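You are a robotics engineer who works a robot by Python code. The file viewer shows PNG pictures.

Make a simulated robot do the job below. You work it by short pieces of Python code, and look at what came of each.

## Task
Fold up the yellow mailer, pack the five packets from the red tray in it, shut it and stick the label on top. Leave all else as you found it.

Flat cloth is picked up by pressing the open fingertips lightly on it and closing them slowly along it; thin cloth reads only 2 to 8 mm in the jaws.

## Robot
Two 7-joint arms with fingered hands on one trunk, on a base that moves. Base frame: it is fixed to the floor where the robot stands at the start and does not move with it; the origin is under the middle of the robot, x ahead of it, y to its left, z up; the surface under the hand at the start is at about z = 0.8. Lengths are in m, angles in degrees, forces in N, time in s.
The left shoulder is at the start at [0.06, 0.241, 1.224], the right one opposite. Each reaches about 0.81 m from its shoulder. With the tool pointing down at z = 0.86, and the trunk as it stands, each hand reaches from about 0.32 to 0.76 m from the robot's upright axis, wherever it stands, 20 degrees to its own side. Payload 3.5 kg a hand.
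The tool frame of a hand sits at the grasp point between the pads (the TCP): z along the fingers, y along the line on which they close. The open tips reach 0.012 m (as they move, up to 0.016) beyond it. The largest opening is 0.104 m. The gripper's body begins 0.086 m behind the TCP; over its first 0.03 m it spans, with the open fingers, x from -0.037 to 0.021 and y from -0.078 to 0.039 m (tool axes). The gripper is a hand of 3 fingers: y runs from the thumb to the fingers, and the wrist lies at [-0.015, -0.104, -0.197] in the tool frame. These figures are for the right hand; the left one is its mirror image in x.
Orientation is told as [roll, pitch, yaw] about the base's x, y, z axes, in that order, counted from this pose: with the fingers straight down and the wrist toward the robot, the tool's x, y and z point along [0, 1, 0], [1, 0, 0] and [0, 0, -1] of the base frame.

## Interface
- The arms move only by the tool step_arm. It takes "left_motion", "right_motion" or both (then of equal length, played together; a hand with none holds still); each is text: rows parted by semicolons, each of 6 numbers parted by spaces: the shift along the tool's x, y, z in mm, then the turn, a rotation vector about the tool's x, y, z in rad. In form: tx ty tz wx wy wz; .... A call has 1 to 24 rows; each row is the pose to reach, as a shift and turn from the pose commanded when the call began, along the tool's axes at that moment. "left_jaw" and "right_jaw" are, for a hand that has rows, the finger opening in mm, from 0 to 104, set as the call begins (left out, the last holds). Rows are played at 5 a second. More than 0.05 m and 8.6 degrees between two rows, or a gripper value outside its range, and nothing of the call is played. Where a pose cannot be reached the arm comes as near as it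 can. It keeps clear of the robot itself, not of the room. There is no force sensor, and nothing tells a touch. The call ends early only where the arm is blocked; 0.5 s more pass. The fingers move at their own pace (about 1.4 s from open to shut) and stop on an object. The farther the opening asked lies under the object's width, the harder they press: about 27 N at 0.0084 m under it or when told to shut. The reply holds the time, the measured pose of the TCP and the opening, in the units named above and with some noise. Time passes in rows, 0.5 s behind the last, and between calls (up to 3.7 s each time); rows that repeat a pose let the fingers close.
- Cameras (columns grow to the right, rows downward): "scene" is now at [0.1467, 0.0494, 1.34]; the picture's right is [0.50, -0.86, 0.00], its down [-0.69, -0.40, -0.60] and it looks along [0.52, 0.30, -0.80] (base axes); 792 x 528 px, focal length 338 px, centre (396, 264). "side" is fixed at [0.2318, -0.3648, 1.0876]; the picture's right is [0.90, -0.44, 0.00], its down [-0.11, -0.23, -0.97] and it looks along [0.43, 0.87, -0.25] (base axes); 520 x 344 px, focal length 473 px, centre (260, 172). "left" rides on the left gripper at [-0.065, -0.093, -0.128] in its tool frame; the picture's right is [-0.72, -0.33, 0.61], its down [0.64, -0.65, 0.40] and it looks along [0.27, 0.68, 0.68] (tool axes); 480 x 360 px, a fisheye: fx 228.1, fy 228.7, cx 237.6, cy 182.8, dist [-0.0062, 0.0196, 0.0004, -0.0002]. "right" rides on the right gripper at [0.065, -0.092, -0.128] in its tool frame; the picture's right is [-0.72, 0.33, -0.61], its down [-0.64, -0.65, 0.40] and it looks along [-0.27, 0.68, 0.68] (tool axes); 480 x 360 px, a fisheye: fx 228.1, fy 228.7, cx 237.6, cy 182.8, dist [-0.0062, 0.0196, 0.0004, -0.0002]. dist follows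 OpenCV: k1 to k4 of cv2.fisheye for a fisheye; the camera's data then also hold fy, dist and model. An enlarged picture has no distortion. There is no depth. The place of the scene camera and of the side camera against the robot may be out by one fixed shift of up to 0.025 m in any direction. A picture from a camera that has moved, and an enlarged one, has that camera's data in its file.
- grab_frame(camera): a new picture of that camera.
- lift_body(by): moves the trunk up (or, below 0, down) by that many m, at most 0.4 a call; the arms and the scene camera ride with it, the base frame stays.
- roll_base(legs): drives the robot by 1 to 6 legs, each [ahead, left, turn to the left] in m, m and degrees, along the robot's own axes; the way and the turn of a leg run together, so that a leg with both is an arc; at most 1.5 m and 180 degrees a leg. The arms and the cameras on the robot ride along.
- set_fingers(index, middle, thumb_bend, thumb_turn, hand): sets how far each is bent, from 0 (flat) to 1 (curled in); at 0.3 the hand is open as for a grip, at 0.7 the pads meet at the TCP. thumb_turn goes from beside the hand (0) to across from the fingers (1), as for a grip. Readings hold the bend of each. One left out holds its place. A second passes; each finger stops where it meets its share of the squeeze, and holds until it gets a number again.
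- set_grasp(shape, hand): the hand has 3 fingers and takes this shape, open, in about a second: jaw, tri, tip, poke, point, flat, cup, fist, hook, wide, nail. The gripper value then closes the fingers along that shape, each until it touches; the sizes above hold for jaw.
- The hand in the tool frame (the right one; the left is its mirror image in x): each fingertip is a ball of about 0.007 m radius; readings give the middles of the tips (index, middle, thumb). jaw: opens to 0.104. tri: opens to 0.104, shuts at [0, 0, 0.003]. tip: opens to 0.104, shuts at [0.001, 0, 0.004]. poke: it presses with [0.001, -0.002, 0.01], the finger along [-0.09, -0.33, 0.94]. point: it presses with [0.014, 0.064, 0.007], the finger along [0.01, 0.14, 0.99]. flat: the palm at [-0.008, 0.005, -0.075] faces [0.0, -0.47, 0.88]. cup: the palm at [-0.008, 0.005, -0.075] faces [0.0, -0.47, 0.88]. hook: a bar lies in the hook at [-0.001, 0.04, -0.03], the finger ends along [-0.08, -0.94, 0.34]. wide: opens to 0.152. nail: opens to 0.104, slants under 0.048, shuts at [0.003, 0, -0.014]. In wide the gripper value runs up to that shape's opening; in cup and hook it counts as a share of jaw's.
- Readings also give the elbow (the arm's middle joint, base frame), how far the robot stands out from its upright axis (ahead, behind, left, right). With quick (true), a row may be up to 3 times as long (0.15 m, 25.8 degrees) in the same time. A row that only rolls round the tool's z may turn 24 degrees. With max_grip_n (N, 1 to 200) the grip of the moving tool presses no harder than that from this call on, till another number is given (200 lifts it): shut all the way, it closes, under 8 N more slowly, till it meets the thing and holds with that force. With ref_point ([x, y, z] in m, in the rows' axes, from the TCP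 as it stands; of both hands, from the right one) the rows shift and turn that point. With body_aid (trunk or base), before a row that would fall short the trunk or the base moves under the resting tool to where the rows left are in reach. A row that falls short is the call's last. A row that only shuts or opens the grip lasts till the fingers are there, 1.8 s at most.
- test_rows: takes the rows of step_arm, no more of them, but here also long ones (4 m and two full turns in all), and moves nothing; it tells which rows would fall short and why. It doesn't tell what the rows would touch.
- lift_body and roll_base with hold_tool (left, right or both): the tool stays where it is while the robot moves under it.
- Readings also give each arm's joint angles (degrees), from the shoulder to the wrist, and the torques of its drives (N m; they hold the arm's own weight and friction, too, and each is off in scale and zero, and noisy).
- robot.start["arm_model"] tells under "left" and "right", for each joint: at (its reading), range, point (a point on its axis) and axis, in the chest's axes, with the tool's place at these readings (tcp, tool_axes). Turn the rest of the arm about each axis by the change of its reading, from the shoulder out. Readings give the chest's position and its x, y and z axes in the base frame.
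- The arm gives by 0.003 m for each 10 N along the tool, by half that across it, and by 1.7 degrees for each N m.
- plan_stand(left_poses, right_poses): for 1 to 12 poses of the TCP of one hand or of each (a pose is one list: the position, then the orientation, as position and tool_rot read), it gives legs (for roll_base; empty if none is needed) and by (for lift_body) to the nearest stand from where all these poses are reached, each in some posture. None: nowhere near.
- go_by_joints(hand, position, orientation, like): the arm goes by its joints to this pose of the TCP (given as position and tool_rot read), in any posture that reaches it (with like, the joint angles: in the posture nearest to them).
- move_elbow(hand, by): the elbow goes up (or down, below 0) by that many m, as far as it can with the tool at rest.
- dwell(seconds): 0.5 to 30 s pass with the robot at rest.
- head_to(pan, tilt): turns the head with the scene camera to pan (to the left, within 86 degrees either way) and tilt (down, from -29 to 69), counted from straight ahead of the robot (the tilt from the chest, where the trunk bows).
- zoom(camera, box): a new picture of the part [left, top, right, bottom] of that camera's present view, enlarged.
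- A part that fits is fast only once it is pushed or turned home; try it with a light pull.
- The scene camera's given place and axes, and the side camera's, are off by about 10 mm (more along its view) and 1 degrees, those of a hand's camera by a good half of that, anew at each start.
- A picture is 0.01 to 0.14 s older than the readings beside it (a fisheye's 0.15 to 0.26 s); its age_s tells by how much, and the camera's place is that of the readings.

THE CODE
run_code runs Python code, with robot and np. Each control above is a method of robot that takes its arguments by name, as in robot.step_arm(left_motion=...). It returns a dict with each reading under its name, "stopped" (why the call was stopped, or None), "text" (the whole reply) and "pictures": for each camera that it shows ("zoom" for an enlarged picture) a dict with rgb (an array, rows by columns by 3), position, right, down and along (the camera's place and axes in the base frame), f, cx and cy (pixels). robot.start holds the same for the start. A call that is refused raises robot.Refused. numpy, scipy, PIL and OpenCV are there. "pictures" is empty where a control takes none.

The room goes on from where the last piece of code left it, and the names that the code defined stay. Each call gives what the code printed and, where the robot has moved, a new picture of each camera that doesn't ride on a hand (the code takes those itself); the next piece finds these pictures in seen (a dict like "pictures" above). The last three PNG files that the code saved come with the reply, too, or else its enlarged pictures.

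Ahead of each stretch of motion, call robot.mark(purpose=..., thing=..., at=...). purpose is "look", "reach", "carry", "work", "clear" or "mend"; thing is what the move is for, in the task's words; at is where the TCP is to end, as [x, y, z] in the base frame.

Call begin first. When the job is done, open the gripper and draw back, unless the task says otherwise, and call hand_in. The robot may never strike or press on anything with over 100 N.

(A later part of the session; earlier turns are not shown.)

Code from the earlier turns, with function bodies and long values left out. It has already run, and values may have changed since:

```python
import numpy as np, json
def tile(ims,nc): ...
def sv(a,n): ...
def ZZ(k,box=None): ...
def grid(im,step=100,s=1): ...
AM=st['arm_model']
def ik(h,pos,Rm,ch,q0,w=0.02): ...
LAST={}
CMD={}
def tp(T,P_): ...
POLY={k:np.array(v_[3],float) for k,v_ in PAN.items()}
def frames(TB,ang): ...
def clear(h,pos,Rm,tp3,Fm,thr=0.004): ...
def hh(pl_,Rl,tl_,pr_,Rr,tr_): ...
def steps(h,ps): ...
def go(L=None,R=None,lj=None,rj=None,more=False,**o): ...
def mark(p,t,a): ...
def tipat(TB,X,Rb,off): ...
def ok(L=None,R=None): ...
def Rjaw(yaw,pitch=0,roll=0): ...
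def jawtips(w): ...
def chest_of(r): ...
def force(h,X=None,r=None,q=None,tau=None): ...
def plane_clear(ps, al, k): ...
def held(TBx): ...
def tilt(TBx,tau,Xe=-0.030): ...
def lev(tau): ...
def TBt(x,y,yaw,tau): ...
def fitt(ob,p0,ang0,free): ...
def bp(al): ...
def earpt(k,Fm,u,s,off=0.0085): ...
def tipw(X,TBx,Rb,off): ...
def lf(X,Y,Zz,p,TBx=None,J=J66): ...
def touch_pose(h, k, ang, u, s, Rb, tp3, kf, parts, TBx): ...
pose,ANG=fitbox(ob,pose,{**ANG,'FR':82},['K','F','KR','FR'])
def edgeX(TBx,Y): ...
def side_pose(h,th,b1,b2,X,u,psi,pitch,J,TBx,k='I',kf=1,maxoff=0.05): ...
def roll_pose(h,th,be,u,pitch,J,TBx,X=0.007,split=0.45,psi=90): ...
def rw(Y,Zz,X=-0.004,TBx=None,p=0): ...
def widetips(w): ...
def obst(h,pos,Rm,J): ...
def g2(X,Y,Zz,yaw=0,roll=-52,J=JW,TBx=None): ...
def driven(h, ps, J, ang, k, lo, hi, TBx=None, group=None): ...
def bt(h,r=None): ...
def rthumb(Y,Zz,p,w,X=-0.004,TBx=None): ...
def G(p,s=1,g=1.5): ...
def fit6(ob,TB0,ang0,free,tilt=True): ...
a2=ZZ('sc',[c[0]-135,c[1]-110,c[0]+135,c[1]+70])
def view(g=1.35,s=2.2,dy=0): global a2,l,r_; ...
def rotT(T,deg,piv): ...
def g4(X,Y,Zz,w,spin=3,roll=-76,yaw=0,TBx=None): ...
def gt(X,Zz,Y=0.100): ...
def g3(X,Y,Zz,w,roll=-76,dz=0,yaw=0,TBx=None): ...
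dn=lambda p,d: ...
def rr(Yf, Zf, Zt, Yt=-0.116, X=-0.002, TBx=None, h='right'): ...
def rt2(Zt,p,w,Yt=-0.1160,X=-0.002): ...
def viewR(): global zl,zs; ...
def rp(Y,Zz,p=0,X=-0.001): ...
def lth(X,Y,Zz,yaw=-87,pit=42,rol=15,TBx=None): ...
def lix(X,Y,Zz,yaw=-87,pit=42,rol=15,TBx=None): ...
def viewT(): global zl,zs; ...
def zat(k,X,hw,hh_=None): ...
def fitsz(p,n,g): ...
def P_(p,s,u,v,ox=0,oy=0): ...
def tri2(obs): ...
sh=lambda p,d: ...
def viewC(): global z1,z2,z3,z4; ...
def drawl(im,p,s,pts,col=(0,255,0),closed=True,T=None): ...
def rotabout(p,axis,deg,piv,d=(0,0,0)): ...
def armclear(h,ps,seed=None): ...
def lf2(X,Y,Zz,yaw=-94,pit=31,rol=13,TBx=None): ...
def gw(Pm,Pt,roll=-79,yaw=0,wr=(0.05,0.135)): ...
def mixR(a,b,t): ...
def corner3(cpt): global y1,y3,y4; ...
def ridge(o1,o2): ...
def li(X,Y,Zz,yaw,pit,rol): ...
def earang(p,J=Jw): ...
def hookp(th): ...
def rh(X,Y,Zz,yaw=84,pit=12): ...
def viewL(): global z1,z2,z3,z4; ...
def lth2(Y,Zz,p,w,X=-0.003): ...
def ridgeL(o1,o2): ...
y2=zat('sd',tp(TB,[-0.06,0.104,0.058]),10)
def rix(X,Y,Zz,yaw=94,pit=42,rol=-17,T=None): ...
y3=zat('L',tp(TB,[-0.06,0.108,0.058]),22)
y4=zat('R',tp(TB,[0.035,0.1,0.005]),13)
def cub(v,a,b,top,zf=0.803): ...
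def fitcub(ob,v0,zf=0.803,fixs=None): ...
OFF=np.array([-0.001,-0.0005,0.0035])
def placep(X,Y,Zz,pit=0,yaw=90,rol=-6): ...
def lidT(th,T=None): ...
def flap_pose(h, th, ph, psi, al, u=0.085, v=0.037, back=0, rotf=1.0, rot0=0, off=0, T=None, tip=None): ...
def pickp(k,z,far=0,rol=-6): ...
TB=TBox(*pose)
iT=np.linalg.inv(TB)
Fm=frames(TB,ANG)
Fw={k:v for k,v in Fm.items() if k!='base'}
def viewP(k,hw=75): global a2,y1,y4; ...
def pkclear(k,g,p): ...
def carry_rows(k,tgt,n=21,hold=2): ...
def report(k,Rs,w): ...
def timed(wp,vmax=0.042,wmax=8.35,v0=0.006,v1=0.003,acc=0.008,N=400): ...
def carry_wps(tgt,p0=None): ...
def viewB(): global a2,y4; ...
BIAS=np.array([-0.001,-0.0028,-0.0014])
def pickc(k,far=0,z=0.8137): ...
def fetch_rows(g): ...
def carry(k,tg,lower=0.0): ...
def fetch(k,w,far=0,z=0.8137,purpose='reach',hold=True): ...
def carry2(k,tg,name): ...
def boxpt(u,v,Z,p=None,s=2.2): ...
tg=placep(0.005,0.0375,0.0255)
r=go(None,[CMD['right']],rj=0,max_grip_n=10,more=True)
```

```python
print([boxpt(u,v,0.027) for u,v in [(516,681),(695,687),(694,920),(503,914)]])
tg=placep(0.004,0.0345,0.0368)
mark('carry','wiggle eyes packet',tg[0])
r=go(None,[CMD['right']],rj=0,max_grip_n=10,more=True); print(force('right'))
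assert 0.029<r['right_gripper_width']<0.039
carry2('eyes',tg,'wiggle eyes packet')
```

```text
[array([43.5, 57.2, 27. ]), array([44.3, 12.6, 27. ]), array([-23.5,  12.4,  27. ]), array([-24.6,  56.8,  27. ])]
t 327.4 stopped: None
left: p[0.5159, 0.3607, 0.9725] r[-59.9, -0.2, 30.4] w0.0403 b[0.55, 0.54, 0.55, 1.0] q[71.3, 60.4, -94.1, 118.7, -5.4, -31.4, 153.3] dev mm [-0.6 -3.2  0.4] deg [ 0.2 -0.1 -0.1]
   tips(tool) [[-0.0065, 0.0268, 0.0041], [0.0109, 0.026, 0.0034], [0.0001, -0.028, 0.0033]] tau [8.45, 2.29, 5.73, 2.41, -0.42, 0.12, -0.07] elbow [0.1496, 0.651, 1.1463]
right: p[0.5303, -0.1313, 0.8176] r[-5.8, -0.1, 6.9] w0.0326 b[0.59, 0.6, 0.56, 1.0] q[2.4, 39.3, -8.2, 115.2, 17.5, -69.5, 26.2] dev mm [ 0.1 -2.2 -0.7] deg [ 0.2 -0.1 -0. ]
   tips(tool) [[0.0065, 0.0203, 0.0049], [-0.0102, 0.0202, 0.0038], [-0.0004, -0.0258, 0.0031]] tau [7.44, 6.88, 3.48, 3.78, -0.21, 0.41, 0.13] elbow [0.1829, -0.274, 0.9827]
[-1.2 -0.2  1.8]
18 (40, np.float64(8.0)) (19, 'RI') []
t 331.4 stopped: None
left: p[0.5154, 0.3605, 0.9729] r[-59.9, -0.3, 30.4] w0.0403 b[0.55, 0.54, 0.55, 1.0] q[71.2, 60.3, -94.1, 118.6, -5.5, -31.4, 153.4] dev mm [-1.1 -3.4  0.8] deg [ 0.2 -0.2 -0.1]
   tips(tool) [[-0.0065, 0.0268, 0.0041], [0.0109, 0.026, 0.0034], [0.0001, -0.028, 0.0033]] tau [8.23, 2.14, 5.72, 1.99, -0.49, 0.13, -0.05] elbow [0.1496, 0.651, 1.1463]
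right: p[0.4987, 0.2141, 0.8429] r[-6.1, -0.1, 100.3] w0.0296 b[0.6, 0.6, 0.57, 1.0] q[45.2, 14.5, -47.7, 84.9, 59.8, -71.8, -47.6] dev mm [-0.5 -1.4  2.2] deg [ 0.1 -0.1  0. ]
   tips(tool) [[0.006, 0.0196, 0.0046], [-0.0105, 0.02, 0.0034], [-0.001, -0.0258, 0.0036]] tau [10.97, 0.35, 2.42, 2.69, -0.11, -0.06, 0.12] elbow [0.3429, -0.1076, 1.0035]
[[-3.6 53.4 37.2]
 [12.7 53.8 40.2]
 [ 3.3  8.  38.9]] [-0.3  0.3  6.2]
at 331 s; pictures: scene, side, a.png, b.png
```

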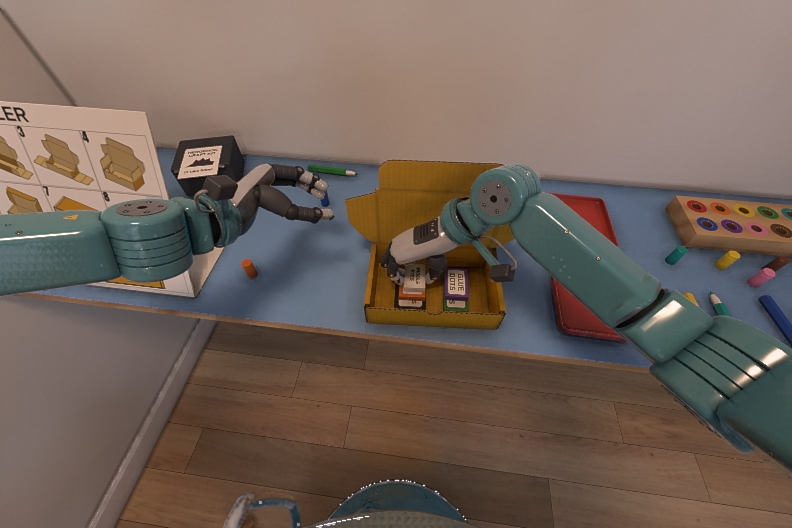

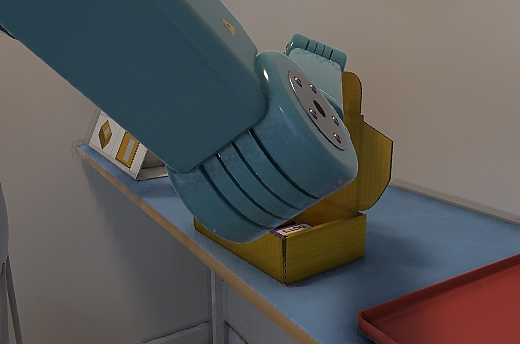

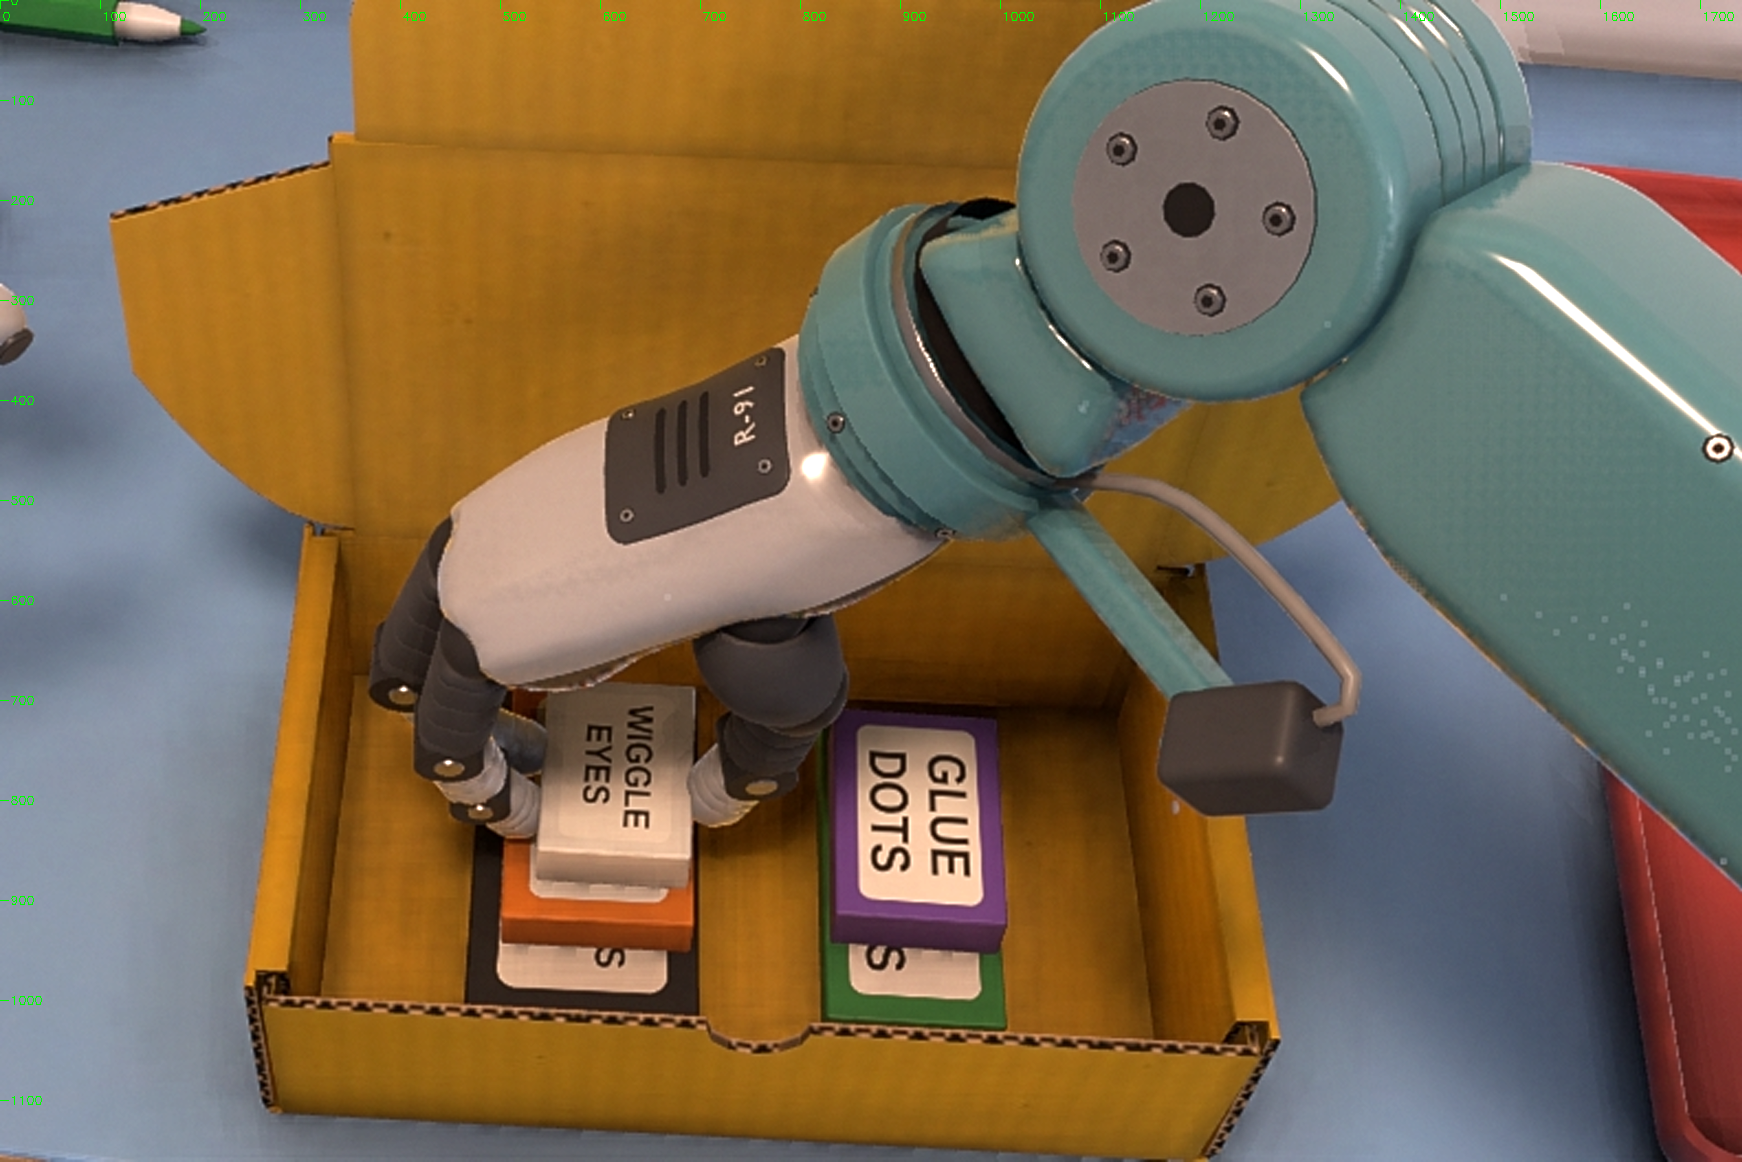

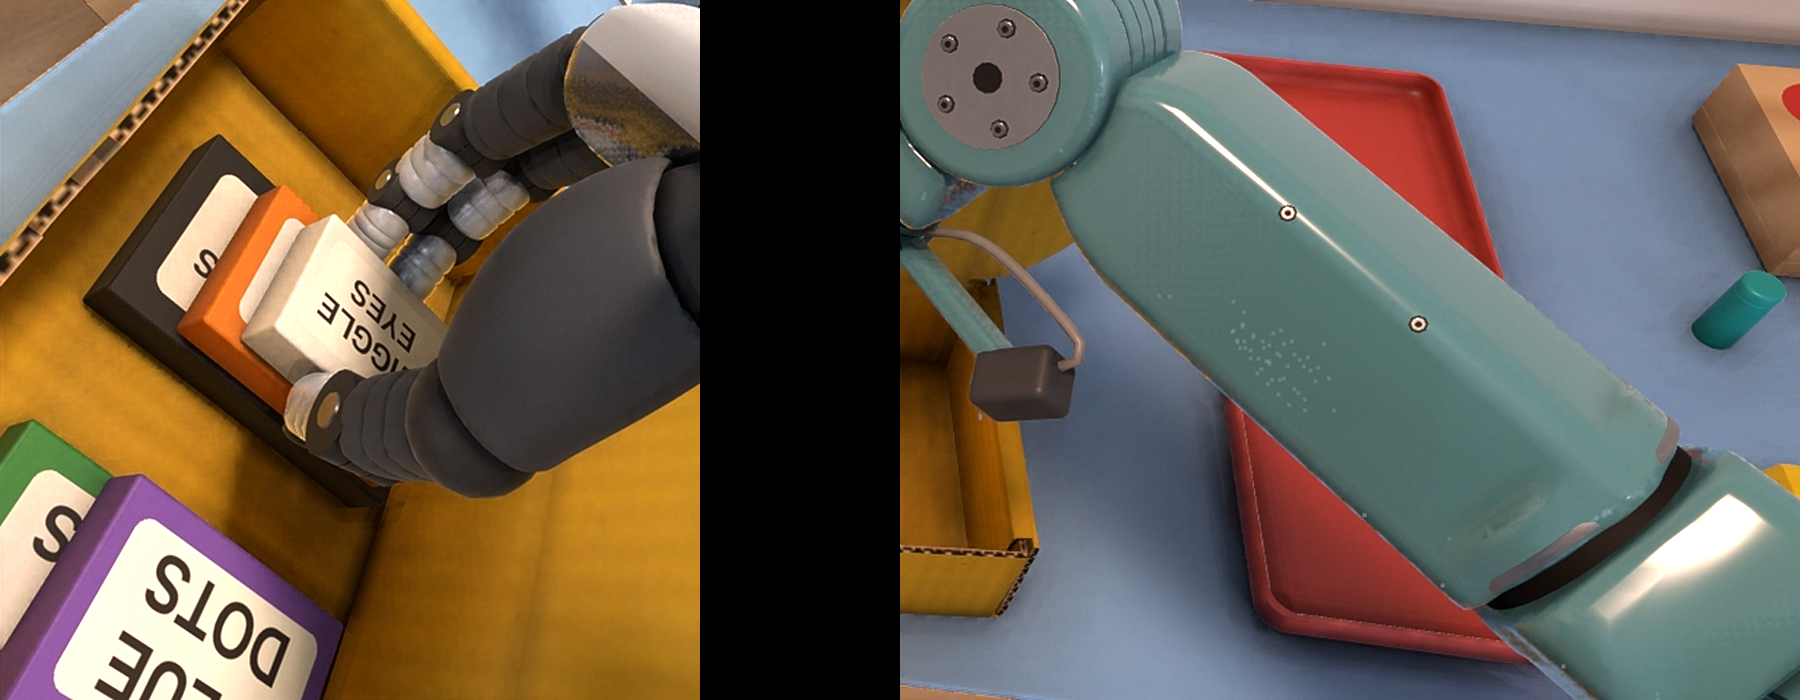

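```python
print(ANG,OFF,BIAS); print({k:np.round(POLY[k],4).tolist() for k in ('DL','tuck','lid','F')})
print(np.round(Rjaw(0,30,0),2))
```

```text
{'F': np.float64(85.5), 'FR': 91, 'FL': 91, 'K': 90.7, 'lid': np.float64(-0.6), 'DR': np.float64(3.3), 'KR': 91, 'KL': 91, 'RO': 90, 'RS': 90, 'RI': 90, 'DL': np.float64(0.4), 'LO': 90, 'LS': 90, 'LI': 90} [-0.001  -0.0005  0.0035] [-0.001  -0.0028 -0.0014]
{'DL': [[0.0, -0.117], [0.0485, -0.1], [0.0485, -0.054], [0.035, -0.032], [0.02, -0.012], [0.01, -0.005], [0.0, -0.002]], 'tuck': [[0.0, -0.0915], [0.034, -0.0915], [0.046, -0.086], [0.052, -0.073], [0.052, 0.073], [0.046, 0.086], [0.034, 0.0915], [0.0, 0.0915]], 'lid': [[0.0, -0.0965], [0.124, -0.0965], [0.124, 0.0965], [0.0, 0.0965]], 'F': [[0.0, -0.1045], [0.057, -0.1045], [0.057, 0.1045], [0.0, 0.1045]]}
[[ 0.    0.87  0.5 ]
 [ 1.    0.    0.  ]
 [ 0.    0.5  -0.87]]
at 331 s; pictures: none, as the robot has not moved
```

```python
def tuckp(ta,rho,d,Y=-0.005,dz=0,th=None,off=0):
    F_=frames(TB,{**ANG,'tuck':ta,**({} if th is None else {'lid':th})})['tuck']; P=tp(F_,[d,0,-off]); Pb=(iT@np.r_[P,1])[:3]; Pb[1]=Y; Pb[2]+=dz
    return tipat(TB,Pb,Rjaw(0,rho,0),OFF)
ch=chest_of(LAST); q=LAST['right_joint angles']
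print(AM['right']['range'])
for ta,rho,d in ((0,8,0.032),(5,33,0.031),(15,47,0.030),(30,58,0.030),(60,70,0.029),(100,80,0.028)):
    p=tuckp(ta,rho,d); q,err,mg,el=ik('right',*p,ch,q)
    Fx=frames(TB,{**ANG,'tuck':ta}); Fx.pop('base')
    print(ta,rho,np.round(p[0],3),np.round(q),round(err,4),round(mg),np.round(el,2),clear('right',*p,jawtips(0.005),Fx,0.006),hh(*CMD['left'],widetips(0.04),*p,jawtips(0.005)))
```

```text
[[-66.0, 170.0], [-23.0, 147.0], [-147.0, 147.0], [2.0, 144.0], [-164.0, 164.0], [-115.0, 115.0], [-172.0, 172.0]]
0 8 [0.565 0.188 1.019] [ 83.  23. -79. 108.  35. -92.  79.] 0.0 23 [ 0.43 -0.13  1.16] ['tuck/index:1', 'tuck/middle:2', 'tuck/thumb:2'] (126, np.str_('cam'), np.str_('cam'))
5 33 [0.561 0.187 1.018] [ 50.  18. -62. 119. -16. -92.  62.] 0.0 23 [ 0.36 -0.12  1.02] ['tuck/index:-3', 'tuck/middle:1', 'tuck/thumb:1'] (122, np.str_('cam'), np.str_('cam'))
15 47 [0.555 0.186 1.015] [ 26.  10. -50. 119. -43. -71.  53.] 0.0 25 [ 0.26 -0.1   0.95] ['tuck/index:-4', 'tuck/middle:0', 'tuck/thumb:0'] (136, np.str_('cam'), np.str_('cam'))
30 58 [0.548 0.185 1.012] [ 21.  12. -52. 116. -61. -61.  65.] 0.0 28 [ 0.23 -0.12  0.94] ['tuck/index:-3', 'tuck/middle:1', 'tuck/thumb:1'] (144, np.str_('thumb'), np.str_('cam'))
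60 70 [0.537 0.183 1.   ] [ 19.  15. -57. 109. -83. -59.  85.] 0.0 35 [ 0.22 -0.13  0.94] ['tuck/index:1', 'tuck/middle:1', 'tuck/thumb:2'] (149, np.str_('thumb'), np.str_('cam'))
100 80 [0.535 0.182 0.98 ] [ 23.  17. -65.  97. -97. -68. 103.] 0.0 40 [ 0.24 -0.14  0.94] ['tuck/index:1', 'tuck/middle:1', 'tuck/thumb:-0'] (148, np.str_('thumb'), np.str_('thumb1'))
at 331 s; pictures: none, as the robot has not moved
```

```python
p0=CMD['right']; g=tuckp(0,14,0.033); gb=(iT@np.r_[g[0],1])[:3]; print(gb)
W=lambda X,yaw,pit,rol=0: tipat(TB,X,Rjaw(yaw,pit,rol),OFF)
wp=[p0,dn(p0,-0.035),W((-0.006,0.018,0.16),52,4,-3),W((0.004,0.002,0.238),14,11),W((0.042,-0.004,0.260),2,14),tuckp(0,14,0.060),g]
Rs=[p0]+timed(wp,acc=0.010)
print(len(Rs),steps('right',Rs))
for i,p in enumerate(Rs):
    c_=[s for s in clear('right',*p,jawtips(0.044),Fw,0.008) if not s.startswith('table')]; print(i,np.round((iT@np.r_[p[0],1])[:3]*1000),c_,hh(*CMD['left'],widetips(0.04),*p,jawtips(0.044))[0])
print(ok(None,Rs))
```

```text
[ 0.06216193 -0.004       0.21951247]
18 (29, np.float64(8.3))
0 [ 3. 35. 40.] [] 91
1 [ 3. 35. 48.] [] 87
2 [ 3. 35. 66.] [] 81
3 [ 2. 35. 87.] [] 76
4 [  1.  32. 107.] [] 73
5 [ -2.  28. 126.] [] 78
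6 [ -5.  24. 143.] [] 87
7 [ -7.  20. 160.] [] 96
8 [ -7.  16. 178.] [] 108
9 [ -6.  12. 195.] [] 120
10 [ -4.   8. 212.] [] 131
11 [ -1.   4. 229.] [] 143
12 [  6.   3. 245.] [] 156
13 [ 30.  -1. 261.] [] 145
14 [ 54.  -4. 258.] [] 135
15 [ 62.  -4. 239.] [] 127
16 [ 62.  -4. 226.] [] 123
17 [ 62.  -4. 220.] [] 122
True
at 331 s; pictures: scene, side
```

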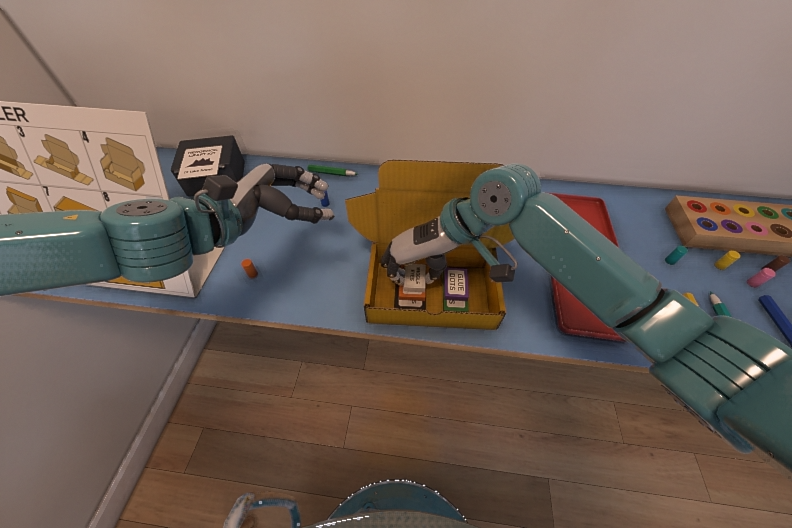

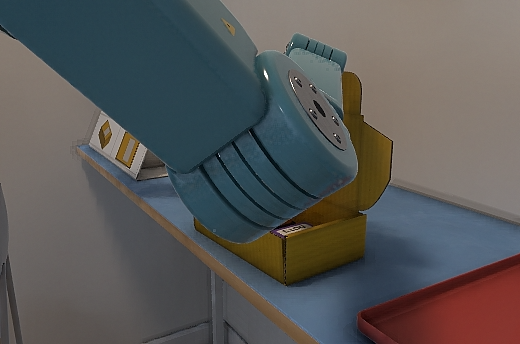

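```python
mark('reach','mailer tuck flap',g[0]); r=go(None,Rs,rj=44,more=True); print(bt('right'),force('right'))
def viewT(hw=95,X=None):
    global a2,y2,y3,y4
    X=tp(TB,(0.03,0,0.15)) if X is None else X
    a2=ZZ('sc',[320,120,590,340]); y2=zat('sd',X,110); y3=zat('L',X,130); y4=ZZ('R')
    sv(grid(G(a2,2.0,1.4)),'a.png'); sv(tile([fitsz(y2,640,1.7),fitsz(y3,640,1.5),fitsz(y4,480,1.5)],3)[:,:1950],'b.png')
viewT()
```

```text
t 336.3 stopped: None
left: p[0.5159, 0.3606, 0.9725] r[-59.9, -0.2, 30.4] w0.0403 b[0.55, 0.54, 0.55, 1.0] q[71.1, 60.2, -94.1, 118.5, -5.7, -31.3, 153.5] dev mm [-0.6 -3.3  0.4] deg [ 0.2 -0.1 -0.1]
   tips(tool) [[-0.0065, 0.0268, 0.0041], [0.0109, 0.026, 0.0034], [0.0001, -0.028, 0.0033]] tau [8.81, 2.48, 5.99, 2.26, -0.42, 0.1, -0.06] elbow [0.1501, 0.6501, 1.1455]
right: p[0.5647, 0.1858, 1.0185] r[-0.1, -13.9, 10.5] w0.0438 b[0.53, 0.53, 0.54, 1.0] q[56.4, 13.4, -53.1, 111.6, 7.0, -100.6, 55.4] dev mm [-0.1 -1.9 -1.5] deg [-0.1  0.1  0.2]
   tips(tool) [[0.0066, 0.0288, 0.0041], [-0.0112, 0.0293, 0.004], [0.0005, -0.0295, 0.0035]] tau [13.58, -0.15, 4.43, 3.08, -0.61, 0.43, 0.18] elbow [0.3794, -0.0942, 1.0458]
[[ 90.7   0.9 220.9]
 [ 91.2 -16.9 221.2]
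 [ 34.   -5.5 207.5]] [0.2 0.8 0.7]
at 336 s; pictures: scene, side, a.png, b.png
```

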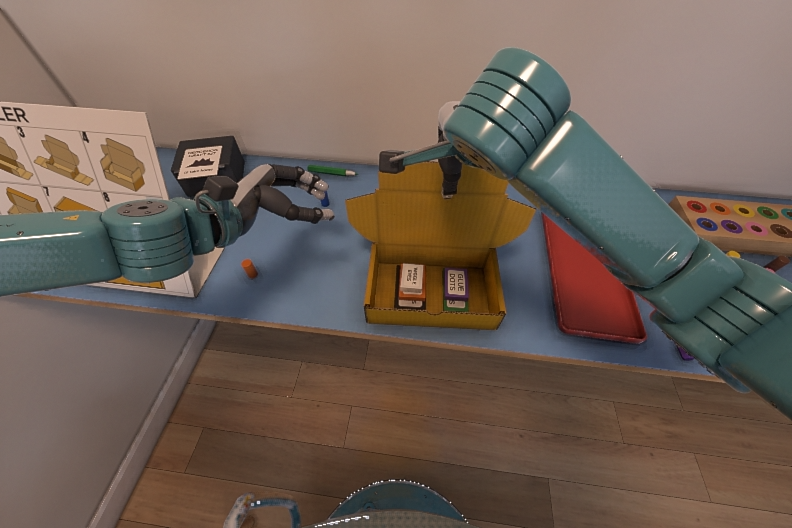

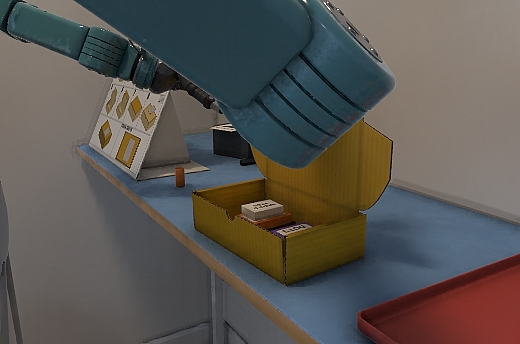

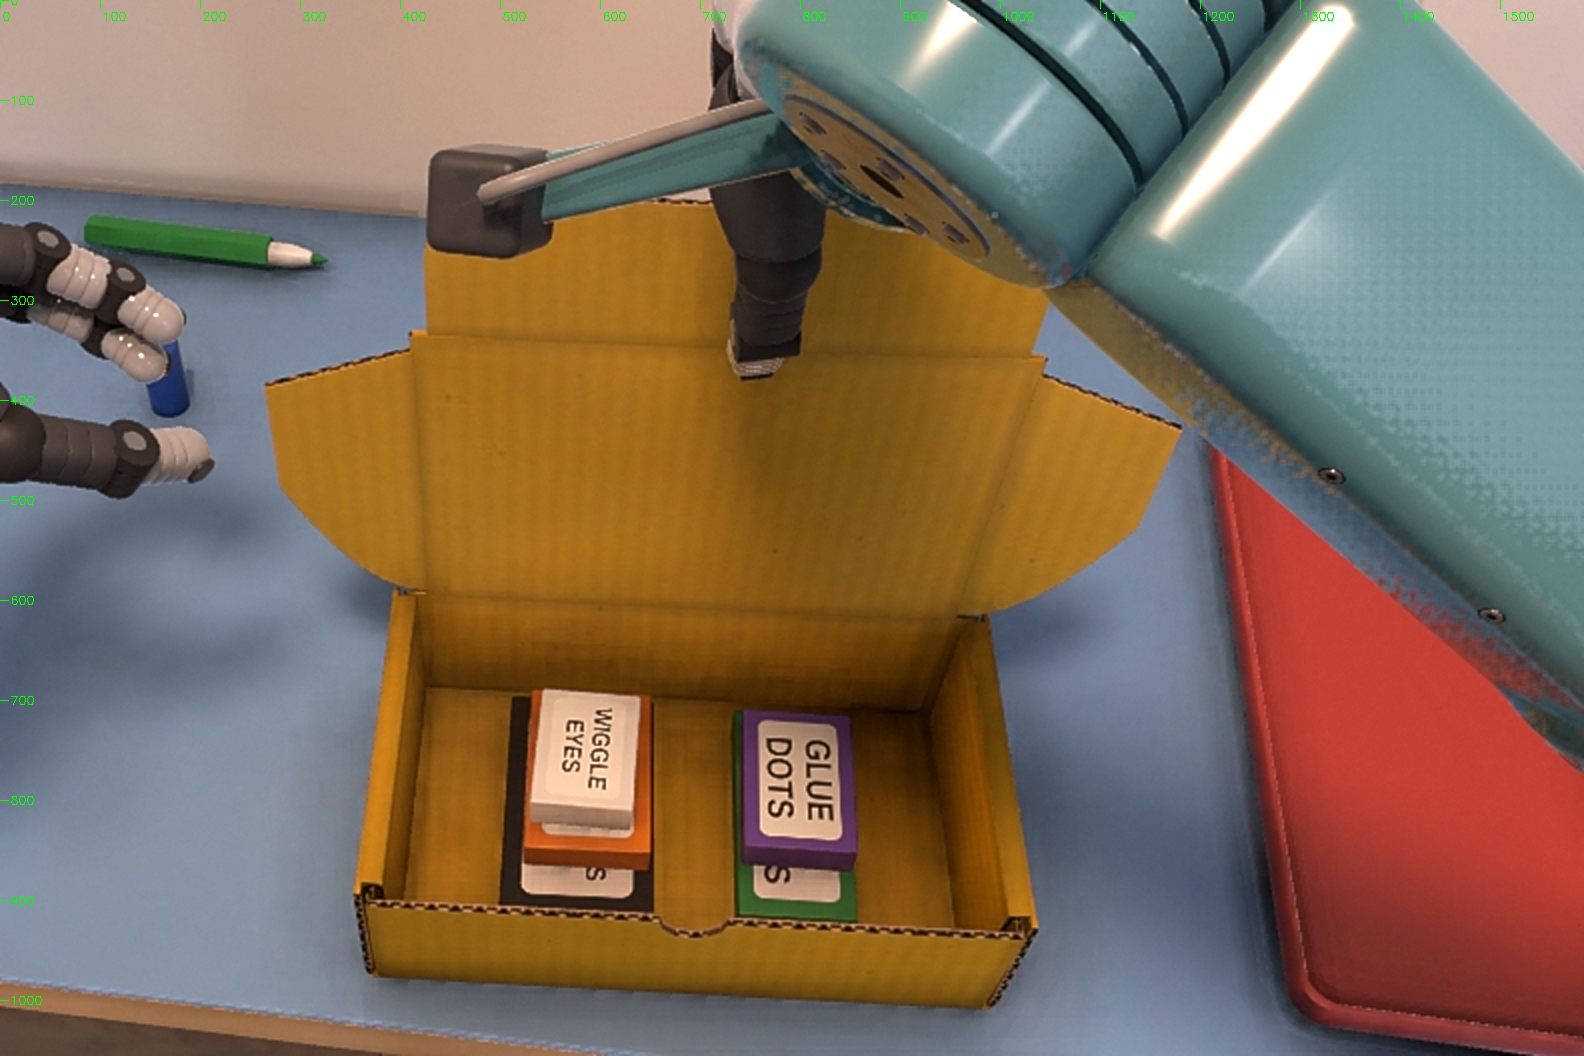

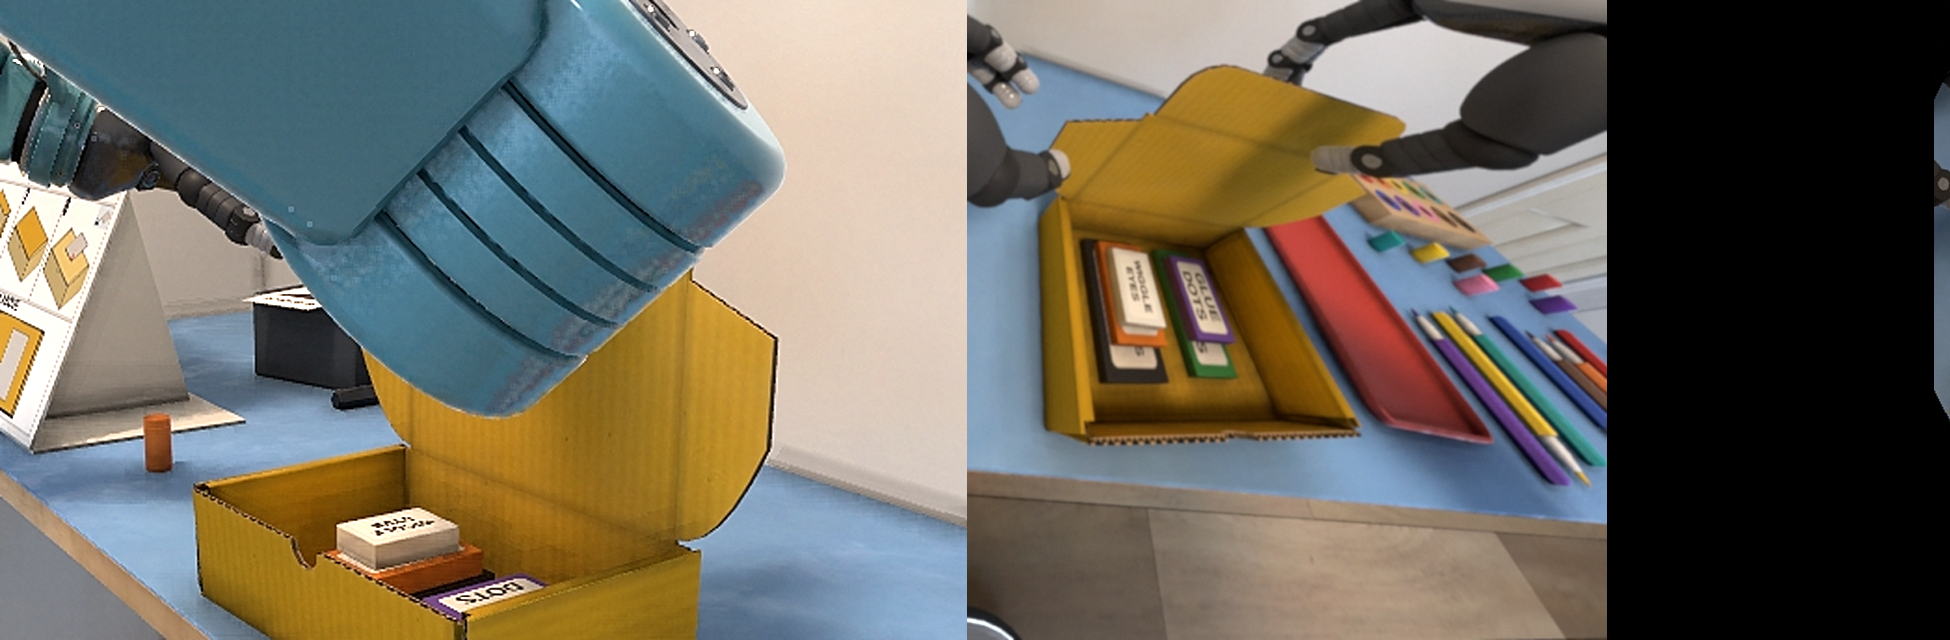

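```python
def ov(p,Fx,H,g=1.5):
    s=H/p['rgb'].shape[0]; im=np.ascontiguousarray(fitsz(p,H,g))
    for k,T in Fx.items():
        P=np.array([tp(T,[x,y,0]) for x,y in POLY[k]]); drawl(im,p,s,[P],T=np.eye(4))
    return im
Fl={k:Fm[k] for k in ('lid','tuck','DL','DR','F','K')}
sv(np.hstack([ov(y3,Fl,900),ov(y2,Fl,900)[:,300:1300]]),'b.png'); sv(ov(a2,Fl,900),'a.png')
```

```text
at 336 s; pictures: b.png, a.png
```

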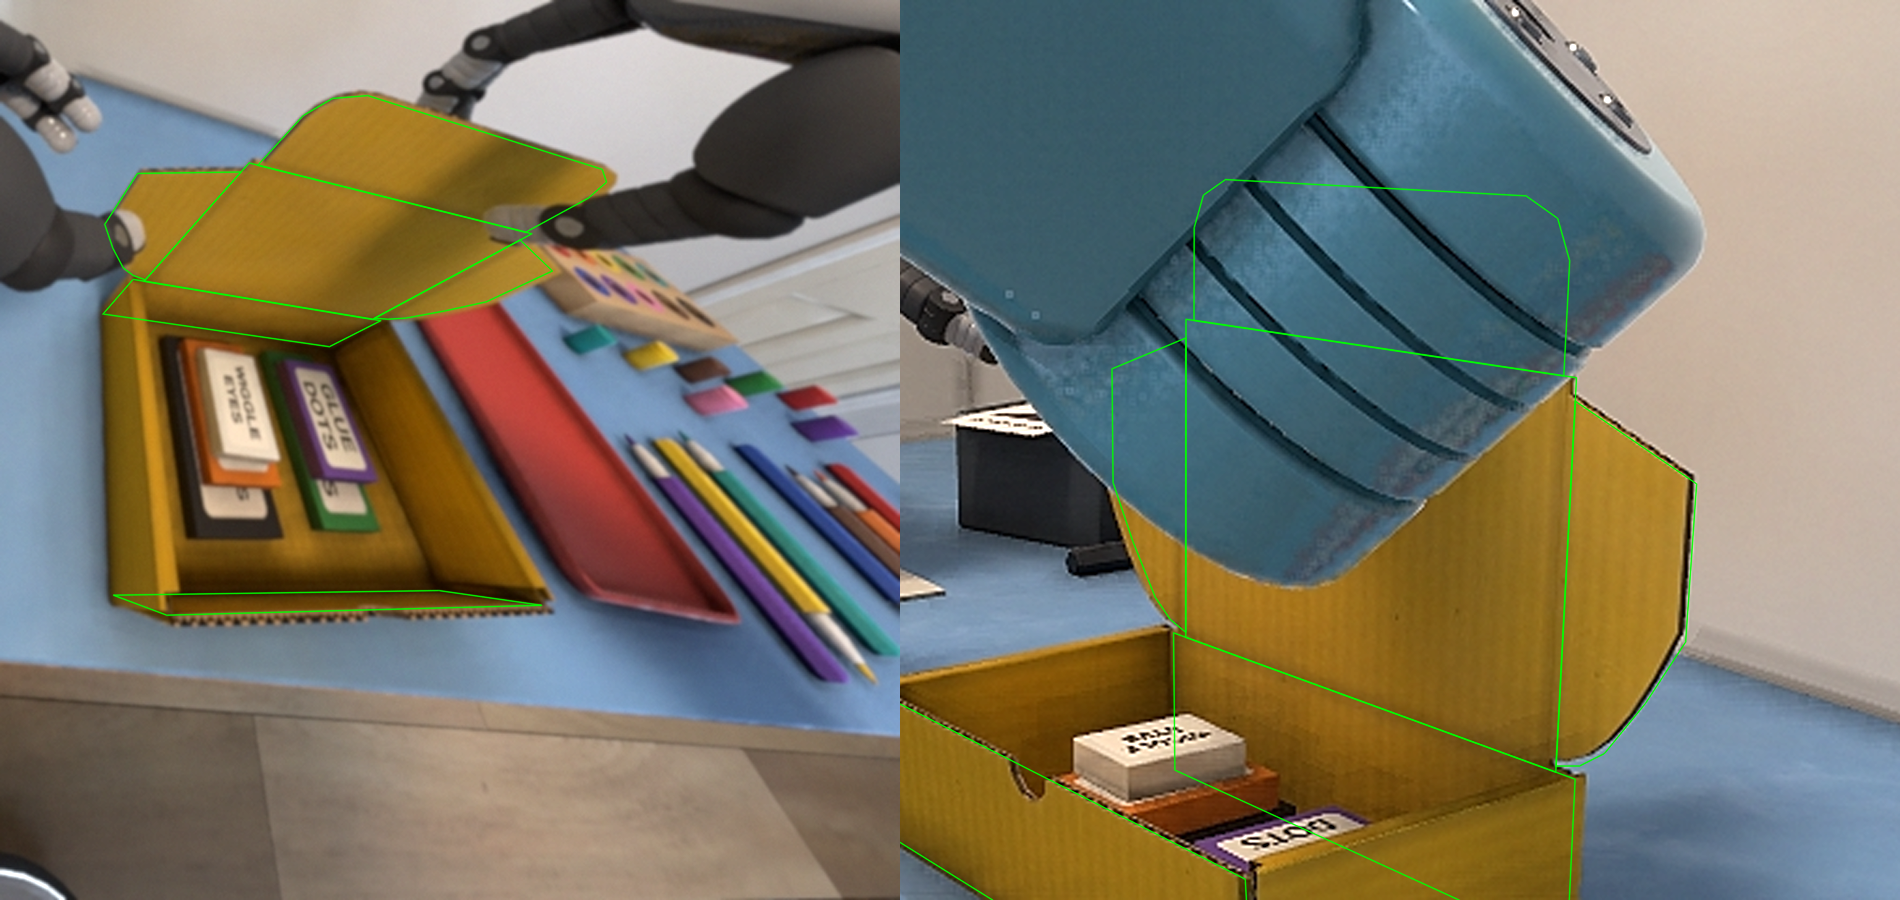

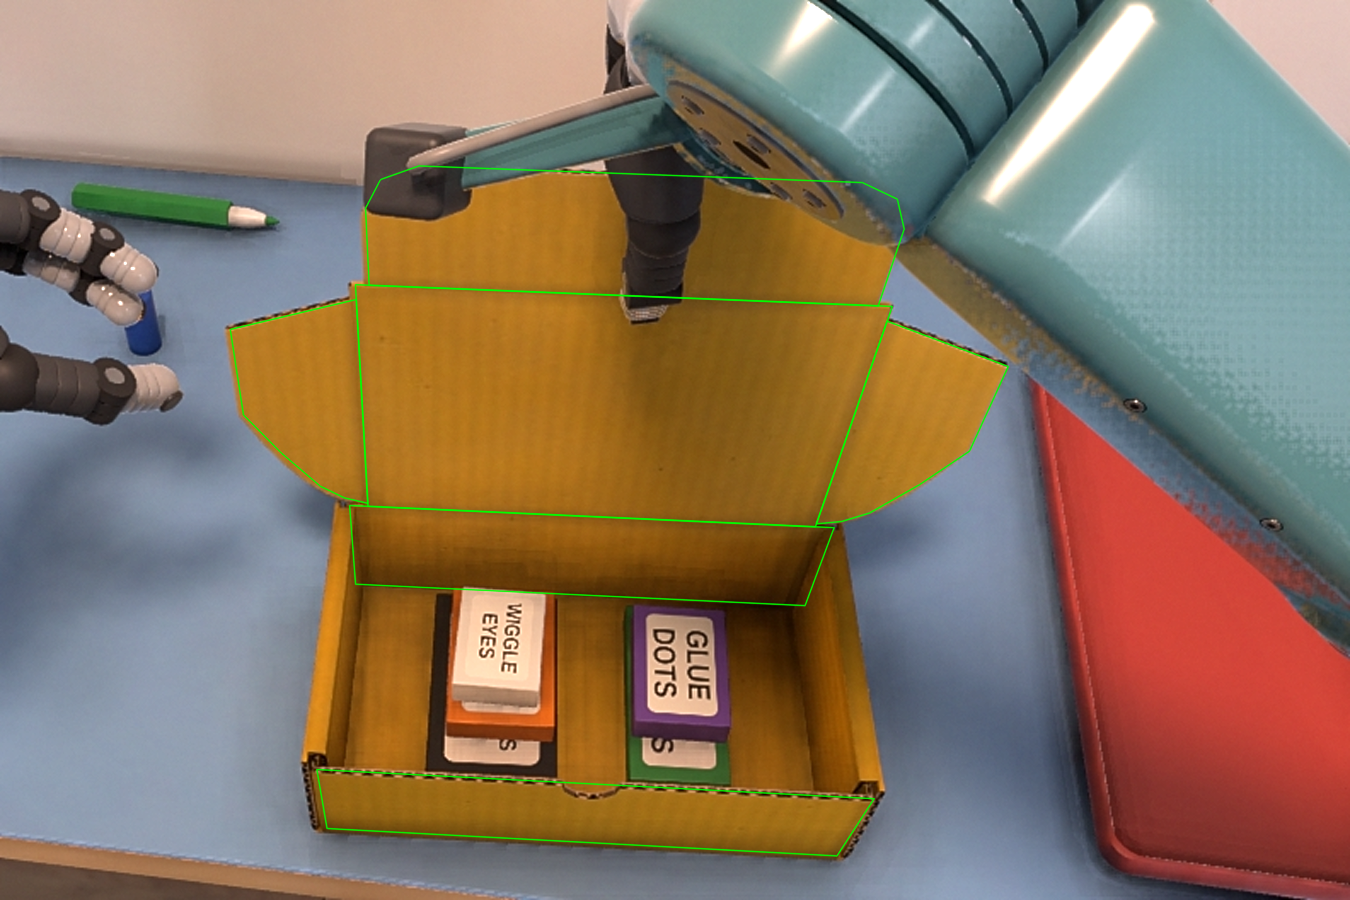

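```python
seq=[(0,14,0.033),(0,16,0.0305),(1.5,23,0.030),(4,31,0.0295),(8,39,0.029),(14,46,0.0285),(22,53,0.0285),(32,59,0.0285)]
Rs=[tuckp(*s) for s in seq]; Rs[0]=CMD['right']
assert ok(None,Rs)
mark('work','mailer tuck flap',Rs[-1][0]); r=go(None,Rs,rj=0,max_grip_n=200,more=True); print(bt('right'),force('right'))
def viewO(ang,ks=('lid','tuck','DL','DR','F','K'),X=(0.03,0,0.13),hand='L'):
    global a2,y2,y3
    X=tp(TB,X); a2=ZZ('sc',[320,120,590,340]); y2=zat('sd',X,110); y3=zat(hand,X,130)
    Fx=frames(TB,{**ANG,**ang}); Fl={k:Fx[k] for k in ks}
    sv(ov(a2,Fl,900),'a.png'); sv(np.hstack([ov(y3,Fl,900),ov(y2,Fl,900)[:,150:1200]])[:,:1950],'b.png')
viewO({'tuck':32})
```

```text
t 340.2 stopped: None
left: p[0.5158, 0.3605, 0.9726] r[-59.9, -0.2, 30.4] w0.0403 b[0.55, 0.54, 0.55, 1.0] q[71.1, 60.3, -94.1, 118.5, -5.6, -31.3, 153.5] dev mm [-0.7 -3.4  0.5] deg [ 0.2 -0.1 -0.1]
   tips(tool) [[-0.0065, 0.0268, 0.0041], [0.0109, 0.026, 0.0034], [0.0001, -0.028, 0.0033]] tau [9.01, 2.13, 6.06, 2.47, -0.45, 0.11, -0.04] elbow [0.1502, 0.6519, 1.1454]
right: p[0.5471, 0.1826, 1.0079] r[0.5, -58.4, 10.0] w0.0 b[0.7, 0.7, 0.7, 1.0] q[43.1, 23.2, -76.5, 115.9, -52.5, -82.0, 81.1] dev mm [-0.5 -2.  -2. ] deg [0.2 0.6 0.2]
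   tips(tool) [[0.0057, 0.003, 0.004], [-0.012, 0.0059, 0.0031], [-0.001, -0.0083, 0.0028]] tau [10.72, -0.15, 3.67, 3.41, -1.08, 0.06, 0.08] elbow [0.3277, -0.1506, 0.9963]
[[ 4.880e+01 -2.000e-01  2.079e+02]
 [ 4.960e+01 -1.790e+01  2.107e+02]
 [ 4.190e+01 -6.800e+00  1.989e+02]] [-0.3  0.3  1.1]
at 340 s; pictures: scene, side, a.png, b.png
```

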